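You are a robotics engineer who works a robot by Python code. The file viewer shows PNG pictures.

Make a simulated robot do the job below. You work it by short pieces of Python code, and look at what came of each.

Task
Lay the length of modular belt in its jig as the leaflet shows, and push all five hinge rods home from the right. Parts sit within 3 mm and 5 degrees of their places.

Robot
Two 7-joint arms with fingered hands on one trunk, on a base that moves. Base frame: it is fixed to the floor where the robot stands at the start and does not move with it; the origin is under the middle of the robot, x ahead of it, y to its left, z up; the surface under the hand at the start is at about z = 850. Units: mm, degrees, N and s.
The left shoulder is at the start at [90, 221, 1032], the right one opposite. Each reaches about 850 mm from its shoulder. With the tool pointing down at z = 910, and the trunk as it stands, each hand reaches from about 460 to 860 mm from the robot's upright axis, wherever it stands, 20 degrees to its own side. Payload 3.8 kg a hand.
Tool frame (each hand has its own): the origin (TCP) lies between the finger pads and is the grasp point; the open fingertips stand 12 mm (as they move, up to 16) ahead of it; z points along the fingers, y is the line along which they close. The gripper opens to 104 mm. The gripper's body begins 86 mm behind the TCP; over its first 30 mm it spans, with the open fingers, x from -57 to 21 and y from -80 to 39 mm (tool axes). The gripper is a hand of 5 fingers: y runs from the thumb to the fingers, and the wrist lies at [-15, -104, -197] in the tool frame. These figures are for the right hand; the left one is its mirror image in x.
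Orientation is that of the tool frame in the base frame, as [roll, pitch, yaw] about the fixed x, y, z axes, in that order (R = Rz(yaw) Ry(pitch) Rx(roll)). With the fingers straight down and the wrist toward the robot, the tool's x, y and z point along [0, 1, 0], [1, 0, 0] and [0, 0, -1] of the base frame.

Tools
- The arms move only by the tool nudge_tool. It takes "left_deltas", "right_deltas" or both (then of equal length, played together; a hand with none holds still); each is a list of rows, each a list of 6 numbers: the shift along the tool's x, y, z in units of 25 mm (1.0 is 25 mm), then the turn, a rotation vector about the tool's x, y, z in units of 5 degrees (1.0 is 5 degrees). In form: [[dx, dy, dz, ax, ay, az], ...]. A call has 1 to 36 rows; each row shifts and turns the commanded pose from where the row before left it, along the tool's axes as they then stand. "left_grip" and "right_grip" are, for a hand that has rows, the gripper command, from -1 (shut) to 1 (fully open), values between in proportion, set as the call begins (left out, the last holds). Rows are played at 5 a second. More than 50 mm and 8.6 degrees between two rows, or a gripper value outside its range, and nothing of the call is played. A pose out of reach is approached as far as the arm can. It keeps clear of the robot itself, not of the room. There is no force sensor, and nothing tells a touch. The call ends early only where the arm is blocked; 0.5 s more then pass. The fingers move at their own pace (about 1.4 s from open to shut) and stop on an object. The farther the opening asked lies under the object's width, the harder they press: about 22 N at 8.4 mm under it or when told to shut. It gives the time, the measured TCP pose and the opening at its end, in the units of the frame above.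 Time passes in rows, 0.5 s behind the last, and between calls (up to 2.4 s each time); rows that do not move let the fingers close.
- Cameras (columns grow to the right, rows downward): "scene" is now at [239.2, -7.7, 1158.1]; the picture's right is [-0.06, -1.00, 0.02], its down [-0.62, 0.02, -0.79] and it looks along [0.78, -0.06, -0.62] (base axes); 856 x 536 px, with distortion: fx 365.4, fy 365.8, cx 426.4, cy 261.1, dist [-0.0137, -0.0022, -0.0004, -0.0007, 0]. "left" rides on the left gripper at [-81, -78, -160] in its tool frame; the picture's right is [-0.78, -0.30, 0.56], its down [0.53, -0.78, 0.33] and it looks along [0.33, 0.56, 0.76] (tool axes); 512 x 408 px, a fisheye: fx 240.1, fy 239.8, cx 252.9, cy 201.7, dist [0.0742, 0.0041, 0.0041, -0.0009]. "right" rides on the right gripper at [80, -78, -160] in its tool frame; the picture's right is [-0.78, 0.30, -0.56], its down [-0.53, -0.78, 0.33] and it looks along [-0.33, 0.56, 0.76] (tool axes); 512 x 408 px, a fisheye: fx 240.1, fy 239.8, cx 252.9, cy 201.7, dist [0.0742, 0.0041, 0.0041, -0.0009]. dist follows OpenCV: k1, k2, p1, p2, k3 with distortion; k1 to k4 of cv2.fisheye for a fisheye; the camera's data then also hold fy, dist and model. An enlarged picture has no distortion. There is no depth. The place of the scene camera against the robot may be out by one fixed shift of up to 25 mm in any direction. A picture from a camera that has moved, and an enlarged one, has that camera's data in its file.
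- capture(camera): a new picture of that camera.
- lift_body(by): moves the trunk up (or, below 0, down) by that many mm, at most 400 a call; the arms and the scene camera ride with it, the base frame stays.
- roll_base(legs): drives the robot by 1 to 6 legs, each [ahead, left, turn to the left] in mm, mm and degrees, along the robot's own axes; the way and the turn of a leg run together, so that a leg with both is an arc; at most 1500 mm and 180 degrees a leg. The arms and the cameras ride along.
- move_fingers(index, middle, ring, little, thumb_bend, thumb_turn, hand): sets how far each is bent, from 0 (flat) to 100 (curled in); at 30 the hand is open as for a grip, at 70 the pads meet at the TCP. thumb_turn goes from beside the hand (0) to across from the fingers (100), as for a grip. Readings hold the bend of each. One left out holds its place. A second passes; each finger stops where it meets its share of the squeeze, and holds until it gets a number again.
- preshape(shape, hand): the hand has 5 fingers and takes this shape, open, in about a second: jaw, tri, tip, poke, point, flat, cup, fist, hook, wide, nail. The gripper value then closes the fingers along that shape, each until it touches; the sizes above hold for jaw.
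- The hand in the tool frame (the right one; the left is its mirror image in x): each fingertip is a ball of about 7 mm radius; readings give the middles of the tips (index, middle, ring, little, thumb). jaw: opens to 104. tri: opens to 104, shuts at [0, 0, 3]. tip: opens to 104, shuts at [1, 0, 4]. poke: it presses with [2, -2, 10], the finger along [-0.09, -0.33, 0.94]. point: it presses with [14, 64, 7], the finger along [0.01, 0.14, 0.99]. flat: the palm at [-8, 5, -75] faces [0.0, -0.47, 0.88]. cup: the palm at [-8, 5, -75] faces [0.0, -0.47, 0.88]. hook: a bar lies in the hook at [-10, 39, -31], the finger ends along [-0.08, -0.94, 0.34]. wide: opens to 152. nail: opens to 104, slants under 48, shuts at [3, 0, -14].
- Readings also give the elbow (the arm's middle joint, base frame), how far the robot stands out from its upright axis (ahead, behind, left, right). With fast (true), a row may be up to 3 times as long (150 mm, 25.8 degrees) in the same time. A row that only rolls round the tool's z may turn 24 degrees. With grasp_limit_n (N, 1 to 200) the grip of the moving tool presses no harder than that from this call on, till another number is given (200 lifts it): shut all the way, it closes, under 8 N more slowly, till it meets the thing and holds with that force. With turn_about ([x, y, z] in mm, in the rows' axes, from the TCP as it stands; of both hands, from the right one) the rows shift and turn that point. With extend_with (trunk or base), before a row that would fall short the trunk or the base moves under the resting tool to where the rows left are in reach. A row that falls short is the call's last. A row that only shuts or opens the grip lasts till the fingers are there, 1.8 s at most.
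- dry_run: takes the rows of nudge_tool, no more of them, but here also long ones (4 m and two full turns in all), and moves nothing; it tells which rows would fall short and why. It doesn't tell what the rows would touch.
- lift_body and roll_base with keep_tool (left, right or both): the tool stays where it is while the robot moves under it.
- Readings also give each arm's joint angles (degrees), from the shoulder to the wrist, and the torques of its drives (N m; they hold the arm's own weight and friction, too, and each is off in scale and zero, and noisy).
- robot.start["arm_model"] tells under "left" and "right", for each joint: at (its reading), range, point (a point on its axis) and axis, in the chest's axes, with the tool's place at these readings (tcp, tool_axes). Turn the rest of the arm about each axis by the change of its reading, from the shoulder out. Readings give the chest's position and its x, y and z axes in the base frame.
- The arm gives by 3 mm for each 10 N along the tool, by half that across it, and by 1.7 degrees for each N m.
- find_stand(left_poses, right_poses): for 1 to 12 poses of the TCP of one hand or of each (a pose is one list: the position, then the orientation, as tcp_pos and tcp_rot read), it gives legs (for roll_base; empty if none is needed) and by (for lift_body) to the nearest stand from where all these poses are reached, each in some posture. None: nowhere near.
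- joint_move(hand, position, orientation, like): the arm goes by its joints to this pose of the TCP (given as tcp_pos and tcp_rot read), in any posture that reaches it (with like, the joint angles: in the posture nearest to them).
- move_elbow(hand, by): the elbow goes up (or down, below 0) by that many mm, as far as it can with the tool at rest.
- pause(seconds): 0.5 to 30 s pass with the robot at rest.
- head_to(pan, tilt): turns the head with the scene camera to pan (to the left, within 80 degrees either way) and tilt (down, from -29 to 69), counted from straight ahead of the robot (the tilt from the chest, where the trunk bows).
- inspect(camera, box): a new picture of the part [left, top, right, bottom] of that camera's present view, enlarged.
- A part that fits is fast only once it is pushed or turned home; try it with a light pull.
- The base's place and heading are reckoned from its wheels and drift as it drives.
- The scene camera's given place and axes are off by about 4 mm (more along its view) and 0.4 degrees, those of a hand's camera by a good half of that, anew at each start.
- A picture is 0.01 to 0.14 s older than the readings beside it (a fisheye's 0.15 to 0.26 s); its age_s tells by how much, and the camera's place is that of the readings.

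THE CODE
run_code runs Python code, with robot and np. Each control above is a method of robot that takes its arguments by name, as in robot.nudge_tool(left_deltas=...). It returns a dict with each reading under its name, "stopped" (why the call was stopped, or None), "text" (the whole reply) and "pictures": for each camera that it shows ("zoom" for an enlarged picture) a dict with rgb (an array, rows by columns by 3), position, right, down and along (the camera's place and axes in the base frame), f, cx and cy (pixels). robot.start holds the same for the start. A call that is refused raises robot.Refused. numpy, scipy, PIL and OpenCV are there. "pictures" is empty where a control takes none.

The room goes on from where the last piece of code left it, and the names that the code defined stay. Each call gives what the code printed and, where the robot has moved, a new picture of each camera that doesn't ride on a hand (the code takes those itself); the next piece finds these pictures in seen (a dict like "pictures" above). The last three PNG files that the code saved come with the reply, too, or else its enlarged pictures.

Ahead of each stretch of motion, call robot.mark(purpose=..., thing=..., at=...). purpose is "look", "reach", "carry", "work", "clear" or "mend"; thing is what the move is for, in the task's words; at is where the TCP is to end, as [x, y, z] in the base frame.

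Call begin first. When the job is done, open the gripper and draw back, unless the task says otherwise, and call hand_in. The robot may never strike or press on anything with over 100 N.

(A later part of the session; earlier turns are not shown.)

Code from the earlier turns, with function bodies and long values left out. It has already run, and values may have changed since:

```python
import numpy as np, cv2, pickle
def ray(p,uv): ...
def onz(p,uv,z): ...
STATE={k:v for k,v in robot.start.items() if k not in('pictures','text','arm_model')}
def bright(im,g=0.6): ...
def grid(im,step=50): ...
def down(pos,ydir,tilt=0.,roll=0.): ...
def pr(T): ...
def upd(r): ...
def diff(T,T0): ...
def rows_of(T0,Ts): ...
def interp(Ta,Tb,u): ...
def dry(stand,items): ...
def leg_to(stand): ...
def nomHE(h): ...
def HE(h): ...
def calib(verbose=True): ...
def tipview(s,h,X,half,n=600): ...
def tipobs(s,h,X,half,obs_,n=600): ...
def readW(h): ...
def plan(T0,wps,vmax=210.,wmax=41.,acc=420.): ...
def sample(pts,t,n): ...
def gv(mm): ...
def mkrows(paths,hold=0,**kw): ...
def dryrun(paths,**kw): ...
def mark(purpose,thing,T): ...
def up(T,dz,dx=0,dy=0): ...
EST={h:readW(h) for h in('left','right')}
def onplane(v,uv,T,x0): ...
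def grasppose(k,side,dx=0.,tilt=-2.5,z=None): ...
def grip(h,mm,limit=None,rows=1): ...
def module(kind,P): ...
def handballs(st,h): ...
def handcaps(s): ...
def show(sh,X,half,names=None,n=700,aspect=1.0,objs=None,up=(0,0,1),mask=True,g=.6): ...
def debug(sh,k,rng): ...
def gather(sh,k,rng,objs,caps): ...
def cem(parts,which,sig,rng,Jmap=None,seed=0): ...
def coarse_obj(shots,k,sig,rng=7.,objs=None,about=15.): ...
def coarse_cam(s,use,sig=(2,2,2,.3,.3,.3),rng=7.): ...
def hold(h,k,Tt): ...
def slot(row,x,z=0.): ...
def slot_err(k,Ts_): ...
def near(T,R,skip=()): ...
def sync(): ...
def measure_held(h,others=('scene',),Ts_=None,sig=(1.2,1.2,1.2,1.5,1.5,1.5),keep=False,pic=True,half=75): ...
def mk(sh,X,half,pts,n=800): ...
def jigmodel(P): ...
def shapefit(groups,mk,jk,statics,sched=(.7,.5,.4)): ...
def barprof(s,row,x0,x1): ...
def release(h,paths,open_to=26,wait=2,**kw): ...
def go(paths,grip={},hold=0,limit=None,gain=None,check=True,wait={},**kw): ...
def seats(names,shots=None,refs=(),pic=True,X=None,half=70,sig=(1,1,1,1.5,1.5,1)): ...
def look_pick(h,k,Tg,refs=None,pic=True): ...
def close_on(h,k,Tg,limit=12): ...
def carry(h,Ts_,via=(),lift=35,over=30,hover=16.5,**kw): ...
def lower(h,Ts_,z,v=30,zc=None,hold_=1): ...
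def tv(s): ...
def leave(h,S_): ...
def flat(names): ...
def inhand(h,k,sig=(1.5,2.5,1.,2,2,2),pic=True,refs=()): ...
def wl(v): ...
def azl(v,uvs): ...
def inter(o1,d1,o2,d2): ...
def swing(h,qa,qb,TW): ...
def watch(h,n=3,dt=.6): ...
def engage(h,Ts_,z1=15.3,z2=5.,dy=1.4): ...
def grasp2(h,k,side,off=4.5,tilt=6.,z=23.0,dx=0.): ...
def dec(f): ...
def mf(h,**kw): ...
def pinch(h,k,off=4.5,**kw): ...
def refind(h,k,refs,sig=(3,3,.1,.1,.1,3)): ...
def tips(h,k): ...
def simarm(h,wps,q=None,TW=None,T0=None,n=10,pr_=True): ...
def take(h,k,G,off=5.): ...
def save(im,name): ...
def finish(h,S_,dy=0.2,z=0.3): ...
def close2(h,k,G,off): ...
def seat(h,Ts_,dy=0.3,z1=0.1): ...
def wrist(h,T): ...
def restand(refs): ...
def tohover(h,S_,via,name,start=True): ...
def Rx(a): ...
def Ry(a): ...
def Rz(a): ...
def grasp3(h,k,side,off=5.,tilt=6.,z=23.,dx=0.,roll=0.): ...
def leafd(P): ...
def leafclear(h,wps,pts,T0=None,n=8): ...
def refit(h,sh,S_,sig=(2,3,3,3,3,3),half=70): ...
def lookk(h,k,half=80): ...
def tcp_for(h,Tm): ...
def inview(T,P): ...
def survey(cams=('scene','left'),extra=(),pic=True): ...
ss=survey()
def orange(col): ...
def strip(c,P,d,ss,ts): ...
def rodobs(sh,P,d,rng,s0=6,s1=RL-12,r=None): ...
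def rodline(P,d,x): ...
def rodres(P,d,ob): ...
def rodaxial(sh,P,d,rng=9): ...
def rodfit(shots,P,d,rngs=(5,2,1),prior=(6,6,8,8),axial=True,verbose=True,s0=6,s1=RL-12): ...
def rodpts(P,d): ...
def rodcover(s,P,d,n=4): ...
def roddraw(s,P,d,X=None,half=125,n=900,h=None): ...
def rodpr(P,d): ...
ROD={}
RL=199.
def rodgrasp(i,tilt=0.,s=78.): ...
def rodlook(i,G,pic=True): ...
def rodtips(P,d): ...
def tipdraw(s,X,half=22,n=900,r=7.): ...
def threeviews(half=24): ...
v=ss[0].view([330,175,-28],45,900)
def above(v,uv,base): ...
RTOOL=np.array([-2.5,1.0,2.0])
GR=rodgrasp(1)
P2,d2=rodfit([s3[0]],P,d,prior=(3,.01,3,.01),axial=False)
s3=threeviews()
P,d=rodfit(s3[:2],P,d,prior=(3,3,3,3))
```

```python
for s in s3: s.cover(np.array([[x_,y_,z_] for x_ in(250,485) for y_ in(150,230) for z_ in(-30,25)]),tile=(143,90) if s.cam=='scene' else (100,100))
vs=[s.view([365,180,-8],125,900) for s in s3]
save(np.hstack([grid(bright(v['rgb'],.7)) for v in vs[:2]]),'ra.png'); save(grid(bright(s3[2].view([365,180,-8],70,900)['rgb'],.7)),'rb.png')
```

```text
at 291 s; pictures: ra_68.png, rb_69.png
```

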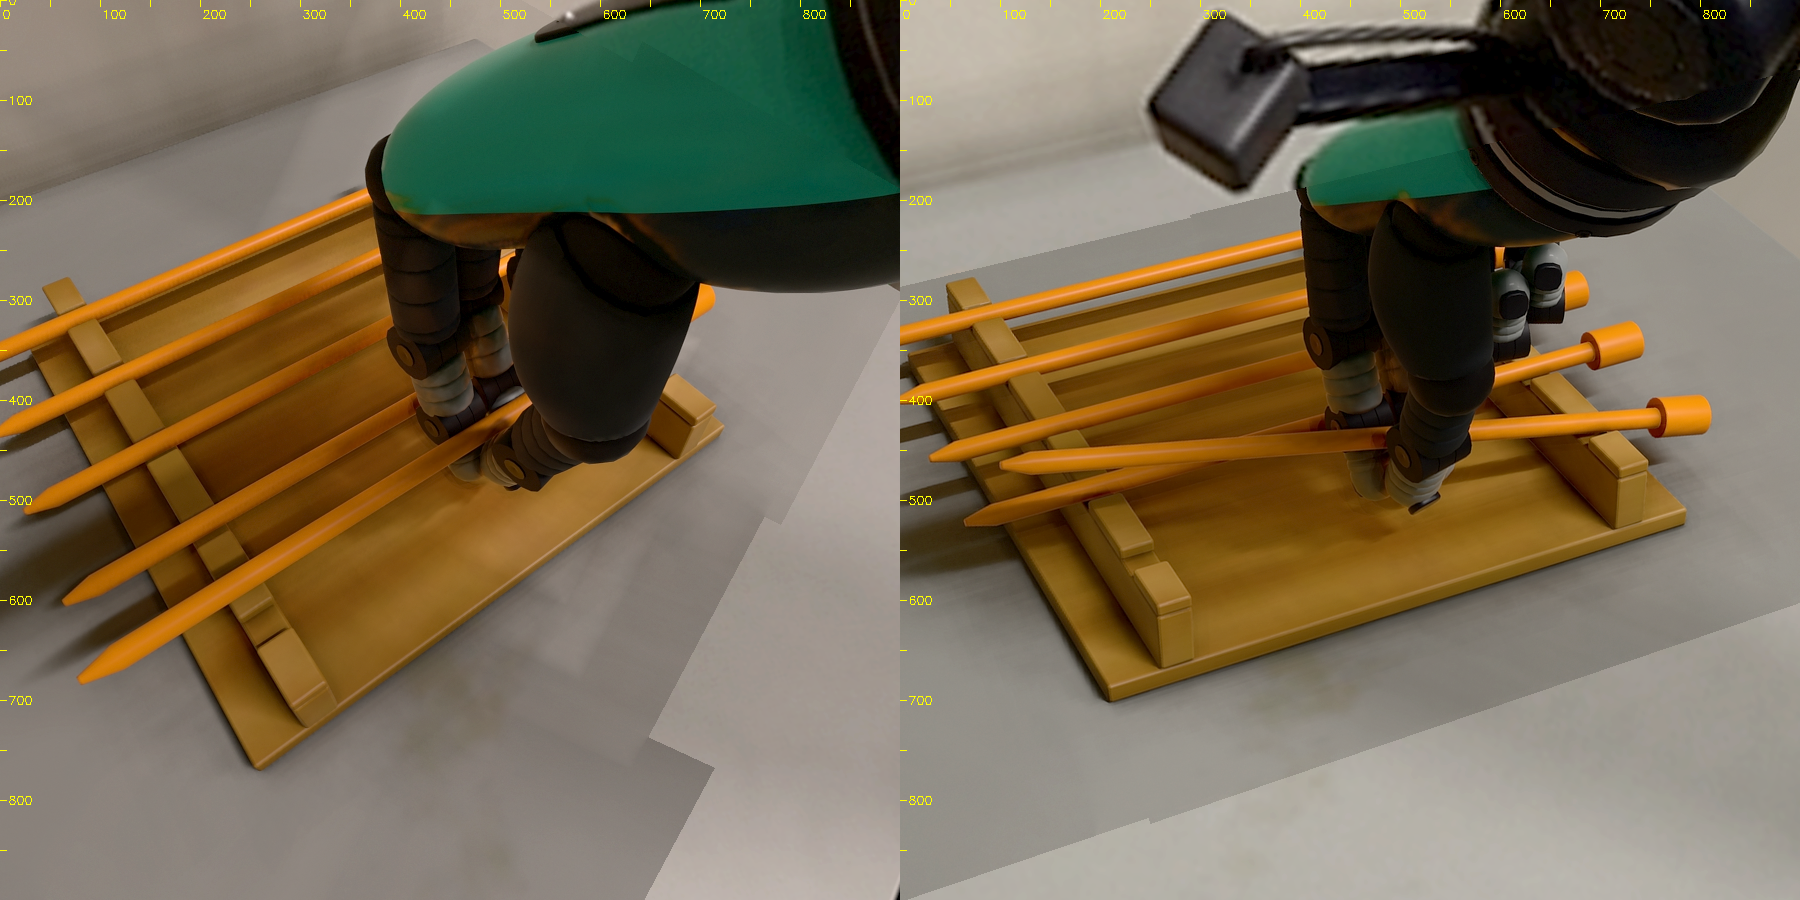

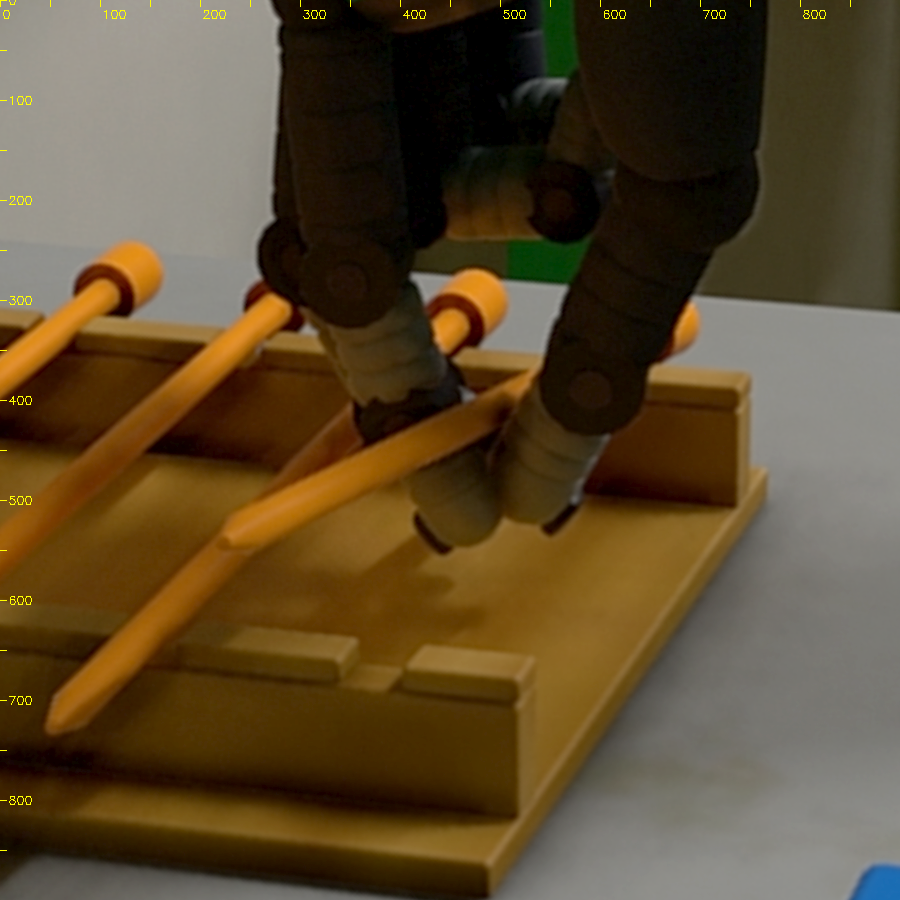

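```python
def tri2(obs):
    A=np.zeros((3,3)); b=np.zeros(3)
    for v,uv in obs:
        d=ray(v,np.array([uv],float))[0]; d=d/np.linalg.norm(d); M=np.eye(3)-np.outer(d,d); A+=M; b+=M@v['position']
    return np.linalg.solve(A,b)
vl=s3[2].view([365,180,-8],70,900)
tp=tri2([(vs[0],[80,680]),(vs[1],[102,465]),(vl,[226,543])]); print(tp)
r_=ray(vs[1],np.array([[757,416.]]))[0]; o=vs[1]['position']; ts=np.linspace(500,800,3001); Q=o+ts[:,None]*r_/np.linalg.norm(r_); k=np.argmin(abs(np.linalg.norm(Q-tp,axis=1)-199)+1e3*(Q[:,1]<140)+1e3*(Q[:,1]>200)); print(Q[k])
d=tp-Q[k]; d/=np.linalg.norm(d)
P,d=rodfit(s3,tp-d*RL,d); print(rodpr(P,d)); rodtips(P,d)
for x_ in(300,380,437): print(x_,P+d*(P[0]-x_)/-d[0])
print(onz(vs[1],np.array([[228,557],[250,551],[238,575],[260,566],[689,448],[693,443]]),-17))
```

```text
[264.92 177.66  12.05]
[461.15 171.75 -20.37]
  right n=176 s=64..184 mean 0.03 rms 0.20 width 5.74
  scene n=77 s=27..167 mean -0.28 rms 0.51 width 6.10
  left n=91 s=7..184 mean 0.10 rms 0.31 width 5.95
  head [] tip [-0.5, -0.5, -0.5] sd [0.07 0.07 0.17 0.18]
tip [268.54 162.36  22.22] head [459.15 190.95 -27.3 ] yaw -8.53 pitch 14.41
tips from rod (s, side, up) [[85.2, 2.6, -15.8], [69.1, -2.8, -11.0], [81.2, -8.7, -10.7]]
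300 [300.   167.08  14.05]
380 [380.   179.08  -6.74]
437 [437.   187.63 -21.54]
[[295.69 172.51 -17.  ]
 [301.95 172.38 -17.  ]
 [295.25 164.15 -17.  ]
 [301.92 165.18 -17.  ]
 [432.26 162.38 -17.  ]
 [434.55 164.02 -17.  ]]
at 291 s; pictures: none, as the robot has not moved
```

```python
import inspect as _i
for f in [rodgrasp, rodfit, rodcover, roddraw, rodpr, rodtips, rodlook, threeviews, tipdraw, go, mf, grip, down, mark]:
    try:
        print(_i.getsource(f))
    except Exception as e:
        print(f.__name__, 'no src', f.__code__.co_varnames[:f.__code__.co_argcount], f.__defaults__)
print(ROD)
print(RTOOL)
print(STATE.keys())
threeviews()
```

```text
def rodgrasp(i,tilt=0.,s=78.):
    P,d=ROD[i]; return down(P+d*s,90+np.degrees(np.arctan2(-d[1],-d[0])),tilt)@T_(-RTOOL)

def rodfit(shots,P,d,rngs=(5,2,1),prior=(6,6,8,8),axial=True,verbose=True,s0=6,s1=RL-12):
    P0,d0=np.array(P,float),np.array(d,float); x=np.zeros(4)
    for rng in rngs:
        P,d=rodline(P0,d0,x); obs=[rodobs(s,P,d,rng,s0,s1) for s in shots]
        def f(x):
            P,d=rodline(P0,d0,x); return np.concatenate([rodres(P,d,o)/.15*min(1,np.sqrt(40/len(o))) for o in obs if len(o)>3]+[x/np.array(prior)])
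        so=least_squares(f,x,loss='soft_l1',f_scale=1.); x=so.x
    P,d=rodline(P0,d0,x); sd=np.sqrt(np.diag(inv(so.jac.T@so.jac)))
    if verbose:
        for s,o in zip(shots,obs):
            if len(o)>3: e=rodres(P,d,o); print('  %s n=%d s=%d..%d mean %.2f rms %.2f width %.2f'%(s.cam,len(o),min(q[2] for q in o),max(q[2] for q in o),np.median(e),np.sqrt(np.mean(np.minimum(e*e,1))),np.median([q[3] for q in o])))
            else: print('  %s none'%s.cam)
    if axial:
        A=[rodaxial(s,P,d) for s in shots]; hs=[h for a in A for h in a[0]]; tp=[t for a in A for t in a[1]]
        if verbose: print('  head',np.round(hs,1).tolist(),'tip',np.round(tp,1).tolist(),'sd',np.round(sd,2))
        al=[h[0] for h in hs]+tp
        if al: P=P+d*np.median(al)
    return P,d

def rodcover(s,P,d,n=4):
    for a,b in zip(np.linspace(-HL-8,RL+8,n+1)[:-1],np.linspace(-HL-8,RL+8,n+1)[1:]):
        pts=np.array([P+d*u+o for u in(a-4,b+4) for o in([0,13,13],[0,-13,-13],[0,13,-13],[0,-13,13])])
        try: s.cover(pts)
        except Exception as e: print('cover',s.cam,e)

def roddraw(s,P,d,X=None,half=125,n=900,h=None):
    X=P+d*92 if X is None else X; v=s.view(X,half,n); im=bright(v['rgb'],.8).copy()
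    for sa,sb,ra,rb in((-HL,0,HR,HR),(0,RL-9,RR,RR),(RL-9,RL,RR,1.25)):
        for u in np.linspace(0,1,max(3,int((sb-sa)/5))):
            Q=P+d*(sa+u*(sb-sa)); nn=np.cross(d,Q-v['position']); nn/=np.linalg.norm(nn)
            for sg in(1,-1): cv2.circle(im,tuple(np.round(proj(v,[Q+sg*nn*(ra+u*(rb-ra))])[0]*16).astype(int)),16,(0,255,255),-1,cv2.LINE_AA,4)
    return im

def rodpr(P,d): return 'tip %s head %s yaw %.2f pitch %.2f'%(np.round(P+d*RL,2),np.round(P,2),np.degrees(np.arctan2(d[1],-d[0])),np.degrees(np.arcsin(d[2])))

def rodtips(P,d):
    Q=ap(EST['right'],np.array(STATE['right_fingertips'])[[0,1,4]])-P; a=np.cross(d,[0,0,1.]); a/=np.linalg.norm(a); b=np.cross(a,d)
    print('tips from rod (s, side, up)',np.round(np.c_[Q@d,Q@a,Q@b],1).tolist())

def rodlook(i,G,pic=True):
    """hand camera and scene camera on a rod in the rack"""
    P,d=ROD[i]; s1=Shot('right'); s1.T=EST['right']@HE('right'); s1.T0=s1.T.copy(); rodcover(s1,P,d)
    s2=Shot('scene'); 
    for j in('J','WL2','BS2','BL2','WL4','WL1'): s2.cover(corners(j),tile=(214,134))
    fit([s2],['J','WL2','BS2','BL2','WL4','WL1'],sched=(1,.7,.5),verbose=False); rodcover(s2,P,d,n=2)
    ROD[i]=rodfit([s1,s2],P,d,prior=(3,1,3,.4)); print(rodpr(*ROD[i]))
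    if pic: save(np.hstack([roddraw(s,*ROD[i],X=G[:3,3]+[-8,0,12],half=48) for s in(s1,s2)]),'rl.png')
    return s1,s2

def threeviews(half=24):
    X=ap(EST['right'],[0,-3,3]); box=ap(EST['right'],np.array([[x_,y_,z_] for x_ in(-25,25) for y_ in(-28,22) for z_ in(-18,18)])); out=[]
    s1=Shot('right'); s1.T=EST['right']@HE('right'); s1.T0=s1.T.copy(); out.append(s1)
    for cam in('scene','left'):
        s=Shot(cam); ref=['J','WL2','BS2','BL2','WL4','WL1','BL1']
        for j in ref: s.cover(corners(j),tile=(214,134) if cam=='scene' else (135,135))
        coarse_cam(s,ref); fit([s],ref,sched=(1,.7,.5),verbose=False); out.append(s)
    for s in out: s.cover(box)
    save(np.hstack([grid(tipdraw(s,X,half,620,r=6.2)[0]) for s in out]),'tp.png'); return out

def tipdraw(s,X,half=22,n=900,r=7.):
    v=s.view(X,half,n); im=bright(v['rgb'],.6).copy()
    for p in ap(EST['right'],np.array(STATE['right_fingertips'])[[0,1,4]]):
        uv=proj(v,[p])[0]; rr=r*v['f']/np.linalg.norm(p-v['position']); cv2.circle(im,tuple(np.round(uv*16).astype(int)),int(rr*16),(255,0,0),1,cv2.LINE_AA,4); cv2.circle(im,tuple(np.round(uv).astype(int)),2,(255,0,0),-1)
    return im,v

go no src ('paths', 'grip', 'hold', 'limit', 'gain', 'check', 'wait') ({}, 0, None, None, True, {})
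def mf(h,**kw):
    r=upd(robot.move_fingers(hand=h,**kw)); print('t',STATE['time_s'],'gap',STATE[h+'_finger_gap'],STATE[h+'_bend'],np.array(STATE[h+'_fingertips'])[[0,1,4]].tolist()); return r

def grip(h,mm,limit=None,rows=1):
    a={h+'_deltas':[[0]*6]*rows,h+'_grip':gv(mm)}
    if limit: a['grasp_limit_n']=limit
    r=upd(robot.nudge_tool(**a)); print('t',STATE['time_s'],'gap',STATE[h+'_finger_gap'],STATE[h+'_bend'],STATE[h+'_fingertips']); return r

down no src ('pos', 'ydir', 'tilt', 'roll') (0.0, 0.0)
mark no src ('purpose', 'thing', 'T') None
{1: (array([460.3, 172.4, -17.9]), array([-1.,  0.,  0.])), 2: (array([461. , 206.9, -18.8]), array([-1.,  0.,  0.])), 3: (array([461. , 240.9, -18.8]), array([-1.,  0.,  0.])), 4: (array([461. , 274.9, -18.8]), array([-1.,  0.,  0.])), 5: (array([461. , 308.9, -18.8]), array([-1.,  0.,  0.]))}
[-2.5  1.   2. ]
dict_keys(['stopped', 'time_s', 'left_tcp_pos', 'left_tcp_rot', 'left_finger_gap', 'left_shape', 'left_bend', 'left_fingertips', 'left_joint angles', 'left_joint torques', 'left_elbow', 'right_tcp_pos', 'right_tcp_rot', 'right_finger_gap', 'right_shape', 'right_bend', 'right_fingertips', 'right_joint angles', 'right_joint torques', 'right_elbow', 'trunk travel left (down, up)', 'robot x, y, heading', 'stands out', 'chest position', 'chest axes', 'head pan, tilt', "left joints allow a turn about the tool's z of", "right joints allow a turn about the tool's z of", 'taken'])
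at 291 s; pictures: tp_70.png
```

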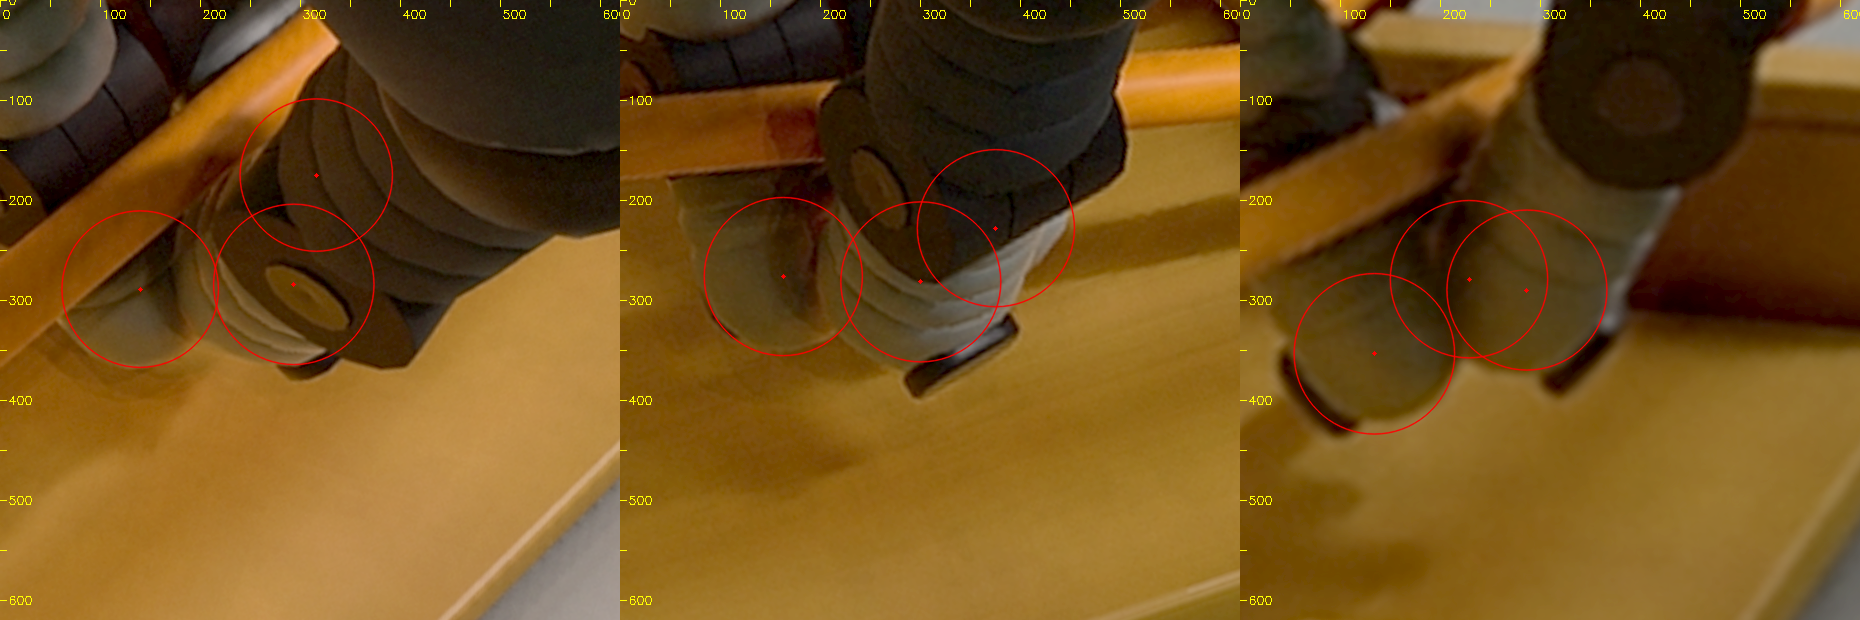

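```python
s3=threeviews()
X=np.array([365,190,-10.])
ims=[]
for s in s3:
    try:
        rodcover(s,np.array([461,172,-20.]),np.array([-196,5.7,32])/198.7,n=3)
    except Exception as e: print(e)
    ims.append(bright(s.view(X,135,900)['rgb'],.8))
save(np.hstack(ims[:2]),'a.png')
save(np.hstack([ims[2],cv2.resize(robot.capture(camera='scene')['pictures']['scene']['rgb'],(1080,676),interpolation=cv2.INTER_CUBIC)[:676].repeat(1,0) if False else ims[2]*0]),'b.png') if False else None
sc=robot.capture(camera='scene')['pictures']['scene']['rgb']
save(cv2.resize(sc,None,fx=2,fy=2,interpolation=cv2.INTER_CUBIC),'sc.png')
print(STATE['right_bend'],STATE['right_fingertips'],STATE['right_shape'])
print(EST['right'].round(3))
```

```text
[67.0, 70.0, 95.0, 96.0, 73.0, 100.0] [[6.5, 9.3, 5.5], [-10.9, 6.5, 4.9], [-24.7, -6.7, -54.1], [-35.7, -8.0, -61.1], [-0.2, -1.1, 1.6]] fingers
[[ -1.    0.    0.  379.8]
 [  0.    1.    0.  171.4]
 [  0.    0.   -1.  -15.9]
 [  0.    0.    0.    1. ]]
at 291 s; pictures: tp_71.png, a_72.png, sc_73.png
```

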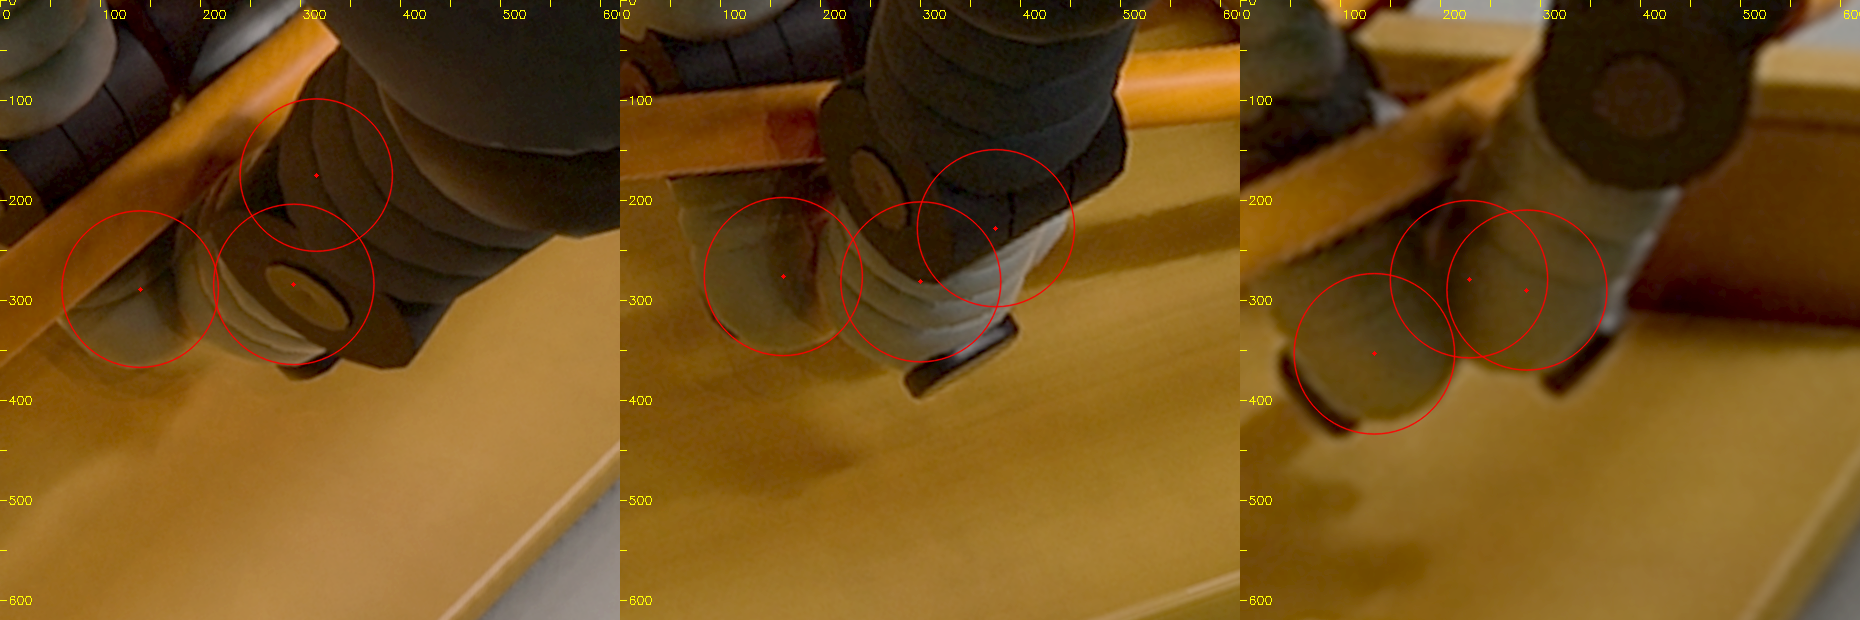

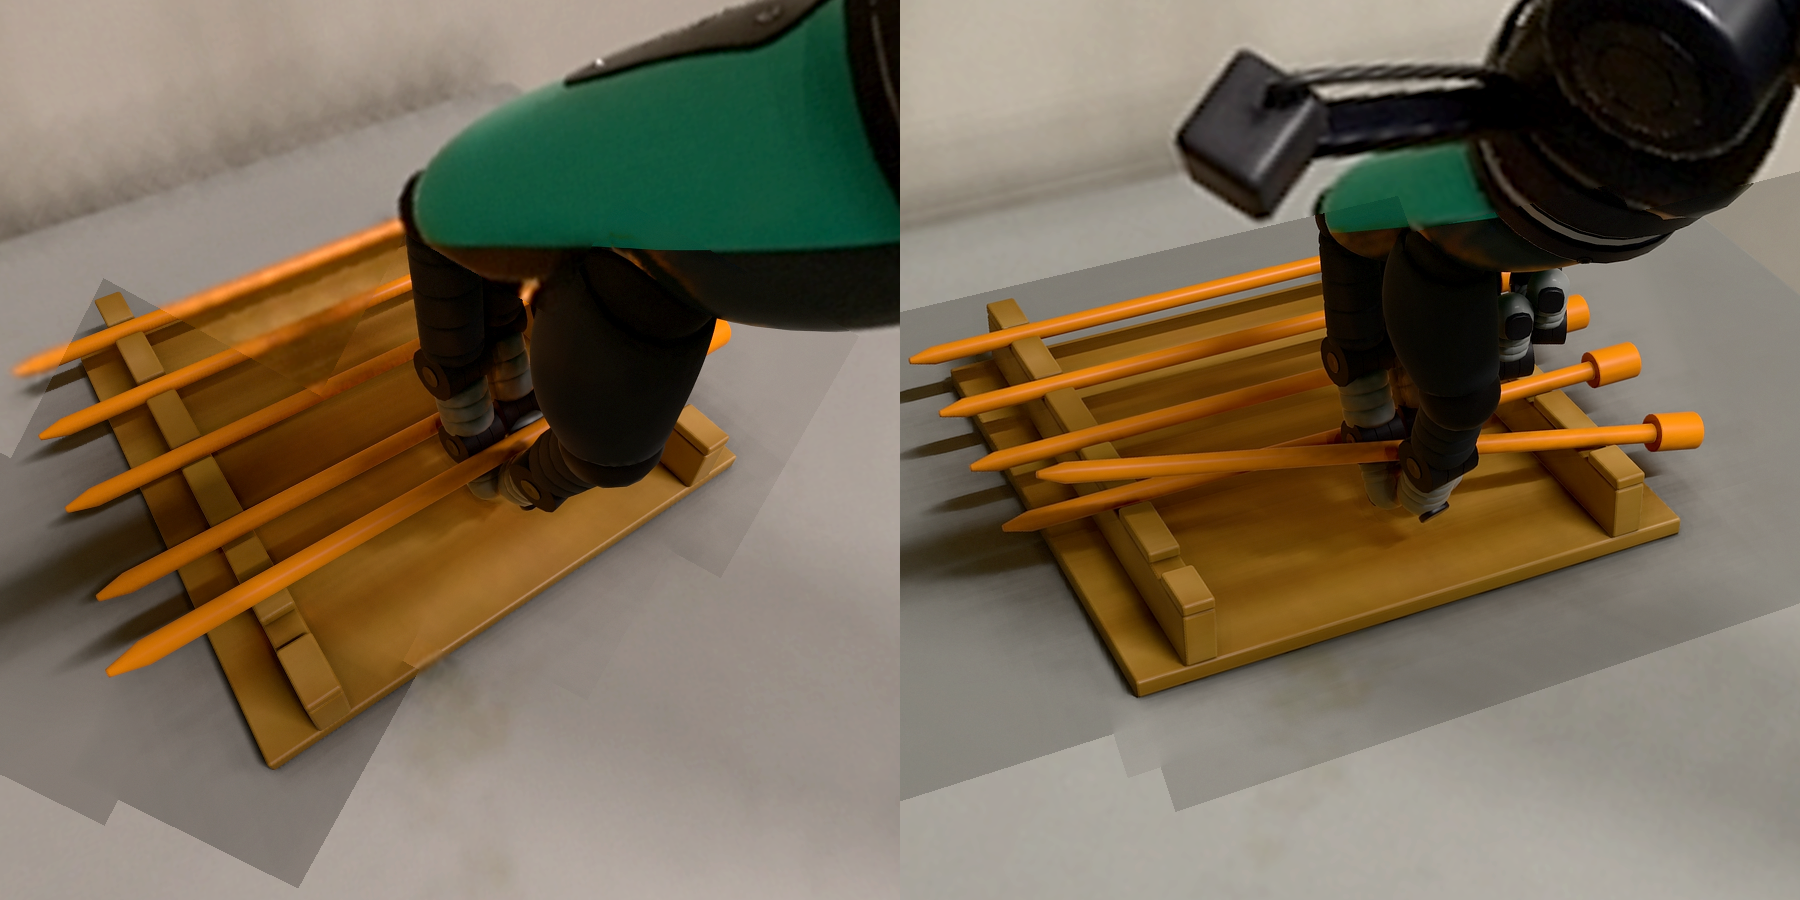

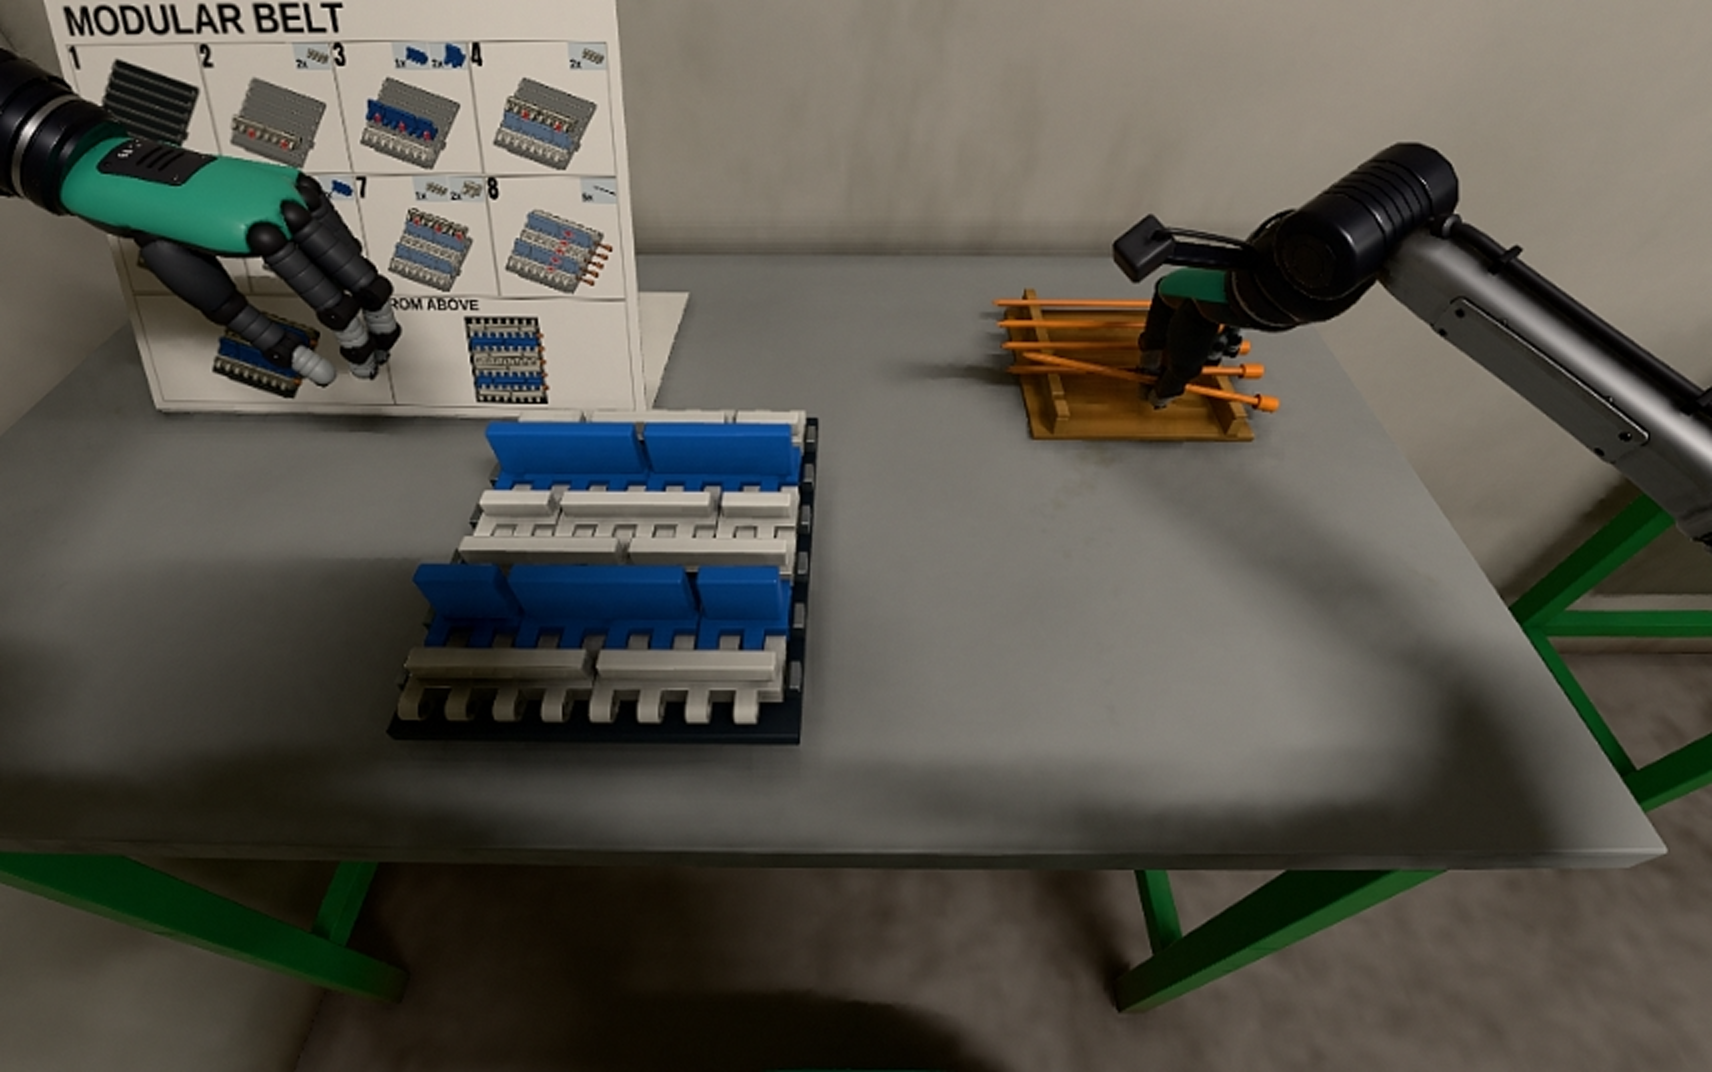

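```python
print(STATE['left_shape'],STATE['left_bend'],STATE['left_fingertips'],STATE['left_finger_gap'])
import types
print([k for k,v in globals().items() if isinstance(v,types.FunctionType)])
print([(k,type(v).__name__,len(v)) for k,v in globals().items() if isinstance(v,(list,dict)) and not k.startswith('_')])
try: print(dec(go))
except Exception as e: print(e)
```

```text
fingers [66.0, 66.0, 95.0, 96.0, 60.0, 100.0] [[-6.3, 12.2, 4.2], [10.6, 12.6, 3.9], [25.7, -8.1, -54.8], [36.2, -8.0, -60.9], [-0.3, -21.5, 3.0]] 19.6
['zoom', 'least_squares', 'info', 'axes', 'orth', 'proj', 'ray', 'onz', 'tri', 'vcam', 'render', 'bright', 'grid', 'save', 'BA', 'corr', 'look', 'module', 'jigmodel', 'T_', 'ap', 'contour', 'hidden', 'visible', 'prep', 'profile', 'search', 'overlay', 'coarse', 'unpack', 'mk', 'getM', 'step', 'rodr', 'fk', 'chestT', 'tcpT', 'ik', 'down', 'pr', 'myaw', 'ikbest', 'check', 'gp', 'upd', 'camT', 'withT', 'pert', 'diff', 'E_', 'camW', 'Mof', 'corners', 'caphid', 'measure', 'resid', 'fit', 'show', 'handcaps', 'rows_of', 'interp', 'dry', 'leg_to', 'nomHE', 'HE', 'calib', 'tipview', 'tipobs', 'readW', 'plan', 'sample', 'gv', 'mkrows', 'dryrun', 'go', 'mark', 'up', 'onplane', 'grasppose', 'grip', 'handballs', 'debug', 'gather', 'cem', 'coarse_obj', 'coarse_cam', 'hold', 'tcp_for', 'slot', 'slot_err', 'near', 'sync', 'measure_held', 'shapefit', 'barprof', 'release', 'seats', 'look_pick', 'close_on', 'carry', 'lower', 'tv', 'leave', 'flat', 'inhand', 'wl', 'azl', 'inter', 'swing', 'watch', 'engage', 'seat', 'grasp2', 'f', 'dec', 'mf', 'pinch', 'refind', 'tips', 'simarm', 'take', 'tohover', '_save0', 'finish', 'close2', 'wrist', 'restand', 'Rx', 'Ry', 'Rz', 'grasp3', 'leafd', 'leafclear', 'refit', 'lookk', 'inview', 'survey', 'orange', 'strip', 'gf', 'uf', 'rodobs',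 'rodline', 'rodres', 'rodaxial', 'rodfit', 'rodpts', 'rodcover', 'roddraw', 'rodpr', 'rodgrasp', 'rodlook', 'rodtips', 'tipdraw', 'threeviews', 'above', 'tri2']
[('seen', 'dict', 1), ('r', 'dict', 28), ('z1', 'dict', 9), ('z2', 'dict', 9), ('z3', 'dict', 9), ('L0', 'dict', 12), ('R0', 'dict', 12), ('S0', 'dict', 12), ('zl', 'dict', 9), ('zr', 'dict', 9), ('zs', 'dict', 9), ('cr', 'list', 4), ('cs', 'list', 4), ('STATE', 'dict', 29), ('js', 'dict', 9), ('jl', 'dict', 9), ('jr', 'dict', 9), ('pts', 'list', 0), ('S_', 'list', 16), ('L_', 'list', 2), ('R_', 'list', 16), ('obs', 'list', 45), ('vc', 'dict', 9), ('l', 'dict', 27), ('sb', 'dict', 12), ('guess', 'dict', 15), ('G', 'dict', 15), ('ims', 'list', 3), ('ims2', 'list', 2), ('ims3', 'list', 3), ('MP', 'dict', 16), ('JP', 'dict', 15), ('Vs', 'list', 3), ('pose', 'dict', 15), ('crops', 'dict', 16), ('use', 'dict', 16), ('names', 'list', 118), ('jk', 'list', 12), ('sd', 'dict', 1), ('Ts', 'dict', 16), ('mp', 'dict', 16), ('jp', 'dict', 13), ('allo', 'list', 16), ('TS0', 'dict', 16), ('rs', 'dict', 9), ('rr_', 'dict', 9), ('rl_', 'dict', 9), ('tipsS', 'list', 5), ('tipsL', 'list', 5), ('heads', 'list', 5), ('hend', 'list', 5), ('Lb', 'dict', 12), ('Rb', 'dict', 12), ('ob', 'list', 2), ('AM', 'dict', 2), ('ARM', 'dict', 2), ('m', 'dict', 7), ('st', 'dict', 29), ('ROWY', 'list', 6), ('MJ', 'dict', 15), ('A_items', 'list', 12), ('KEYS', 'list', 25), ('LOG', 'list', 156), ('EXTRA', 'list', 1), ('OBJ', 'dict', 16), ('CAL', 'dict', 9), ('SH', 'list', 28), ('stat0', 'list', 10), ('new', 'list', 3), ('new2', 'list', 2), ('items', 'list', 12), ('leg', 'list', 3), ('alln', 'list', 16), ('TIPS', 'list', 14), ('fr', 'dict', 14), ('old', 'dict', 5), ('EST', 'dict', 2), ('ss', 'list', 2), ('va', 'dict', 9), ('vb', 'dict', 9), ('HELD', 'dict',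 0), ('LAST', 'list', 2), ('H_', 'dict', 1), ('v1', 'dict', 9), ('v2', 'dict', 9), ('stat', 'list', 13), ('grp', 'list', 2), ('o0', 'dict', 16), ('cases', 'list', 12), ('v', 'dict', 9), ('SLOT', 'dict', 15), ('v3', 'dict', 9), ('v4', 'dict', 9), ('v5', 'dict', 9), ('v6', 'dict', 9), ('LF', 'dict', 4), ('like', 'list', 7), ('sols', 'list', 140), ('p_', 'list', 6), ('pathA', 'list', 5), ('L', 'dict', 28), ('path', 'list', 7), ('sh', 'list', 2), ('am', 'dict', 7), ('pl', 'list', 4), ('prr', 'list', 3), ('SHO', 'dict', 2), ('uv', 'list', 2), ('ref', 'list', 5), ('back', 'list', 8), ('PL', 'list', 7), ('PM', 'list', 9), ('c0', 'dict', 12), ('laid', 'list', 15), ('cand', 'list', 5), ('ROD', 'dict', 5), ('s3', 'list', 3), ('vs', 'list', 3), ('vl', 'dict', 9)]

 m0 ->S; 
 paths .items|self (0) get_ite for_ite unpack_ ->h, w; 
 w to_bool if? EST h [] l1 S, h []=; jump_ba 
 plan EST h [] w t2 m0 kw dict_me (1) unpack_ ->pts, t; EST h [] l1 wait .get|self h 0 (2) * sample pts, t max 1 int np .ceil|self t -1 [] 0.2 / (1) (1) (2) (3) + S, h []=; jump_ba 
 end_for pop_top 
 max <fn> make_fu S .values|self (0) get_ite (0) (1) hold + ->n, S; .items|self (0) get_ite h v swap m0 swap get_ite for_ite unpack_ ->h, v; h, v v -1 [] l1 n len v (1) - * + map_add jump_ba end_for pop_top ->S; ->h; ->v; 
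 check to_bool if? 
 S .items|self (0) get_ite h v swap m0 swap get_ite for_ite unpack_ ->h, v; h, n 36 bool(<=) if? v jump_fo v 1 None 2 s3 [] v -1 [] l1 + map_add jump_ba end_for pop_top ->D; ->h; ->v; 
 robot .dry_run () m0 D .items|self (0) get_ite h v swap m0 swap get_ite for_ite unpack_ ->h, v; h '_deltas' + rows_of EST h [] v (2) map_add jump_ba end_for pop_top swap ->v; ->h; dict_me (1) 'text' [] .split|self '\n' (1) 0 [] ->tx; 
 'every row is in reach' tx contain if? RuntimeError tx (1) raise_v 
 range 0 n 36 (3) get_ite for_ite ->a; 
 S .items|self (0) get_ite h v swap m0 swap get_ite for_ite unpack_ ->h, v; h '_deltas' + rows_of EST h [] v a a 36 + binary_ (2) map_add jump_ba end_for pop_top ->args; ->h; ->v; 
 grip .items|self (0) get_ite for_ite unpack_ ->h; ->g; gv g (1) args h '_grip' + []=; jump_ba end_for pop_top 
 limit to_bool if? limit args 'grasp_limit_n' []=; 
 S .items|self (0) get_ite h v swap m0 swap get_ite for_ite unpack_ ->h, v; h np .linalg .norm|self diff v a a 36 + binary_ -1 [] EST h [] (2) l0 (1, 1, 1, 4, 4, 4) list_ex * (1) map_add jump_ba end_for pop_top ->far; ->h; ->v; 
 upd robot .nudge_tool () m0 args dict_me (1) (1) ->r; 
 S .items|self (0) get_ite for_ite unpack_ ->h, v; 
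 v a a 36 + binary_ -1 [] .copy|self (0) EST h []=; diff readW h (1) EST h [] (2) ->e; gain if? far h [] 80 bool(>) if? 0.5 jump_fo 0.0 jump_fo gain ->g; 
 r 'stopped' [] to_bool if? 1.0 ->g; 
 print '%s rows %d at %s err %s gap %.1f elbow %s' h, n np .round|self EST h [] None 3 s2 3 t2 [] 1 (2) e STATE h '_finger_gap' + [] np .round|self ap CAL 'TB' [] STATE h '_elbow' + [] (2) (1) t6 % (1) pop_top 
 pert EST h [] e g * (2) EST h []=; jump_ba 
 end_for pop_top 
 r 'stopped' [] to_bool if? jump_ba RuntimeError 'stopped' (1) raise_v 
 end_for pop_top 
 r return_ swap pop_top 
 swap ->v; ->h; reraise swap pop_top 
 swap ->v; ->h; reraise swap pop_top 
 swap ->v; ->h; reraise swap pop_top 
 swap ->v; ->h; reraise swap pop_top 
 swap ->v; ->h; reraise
at 291 s; pictures: none, as the robot has not moved
```

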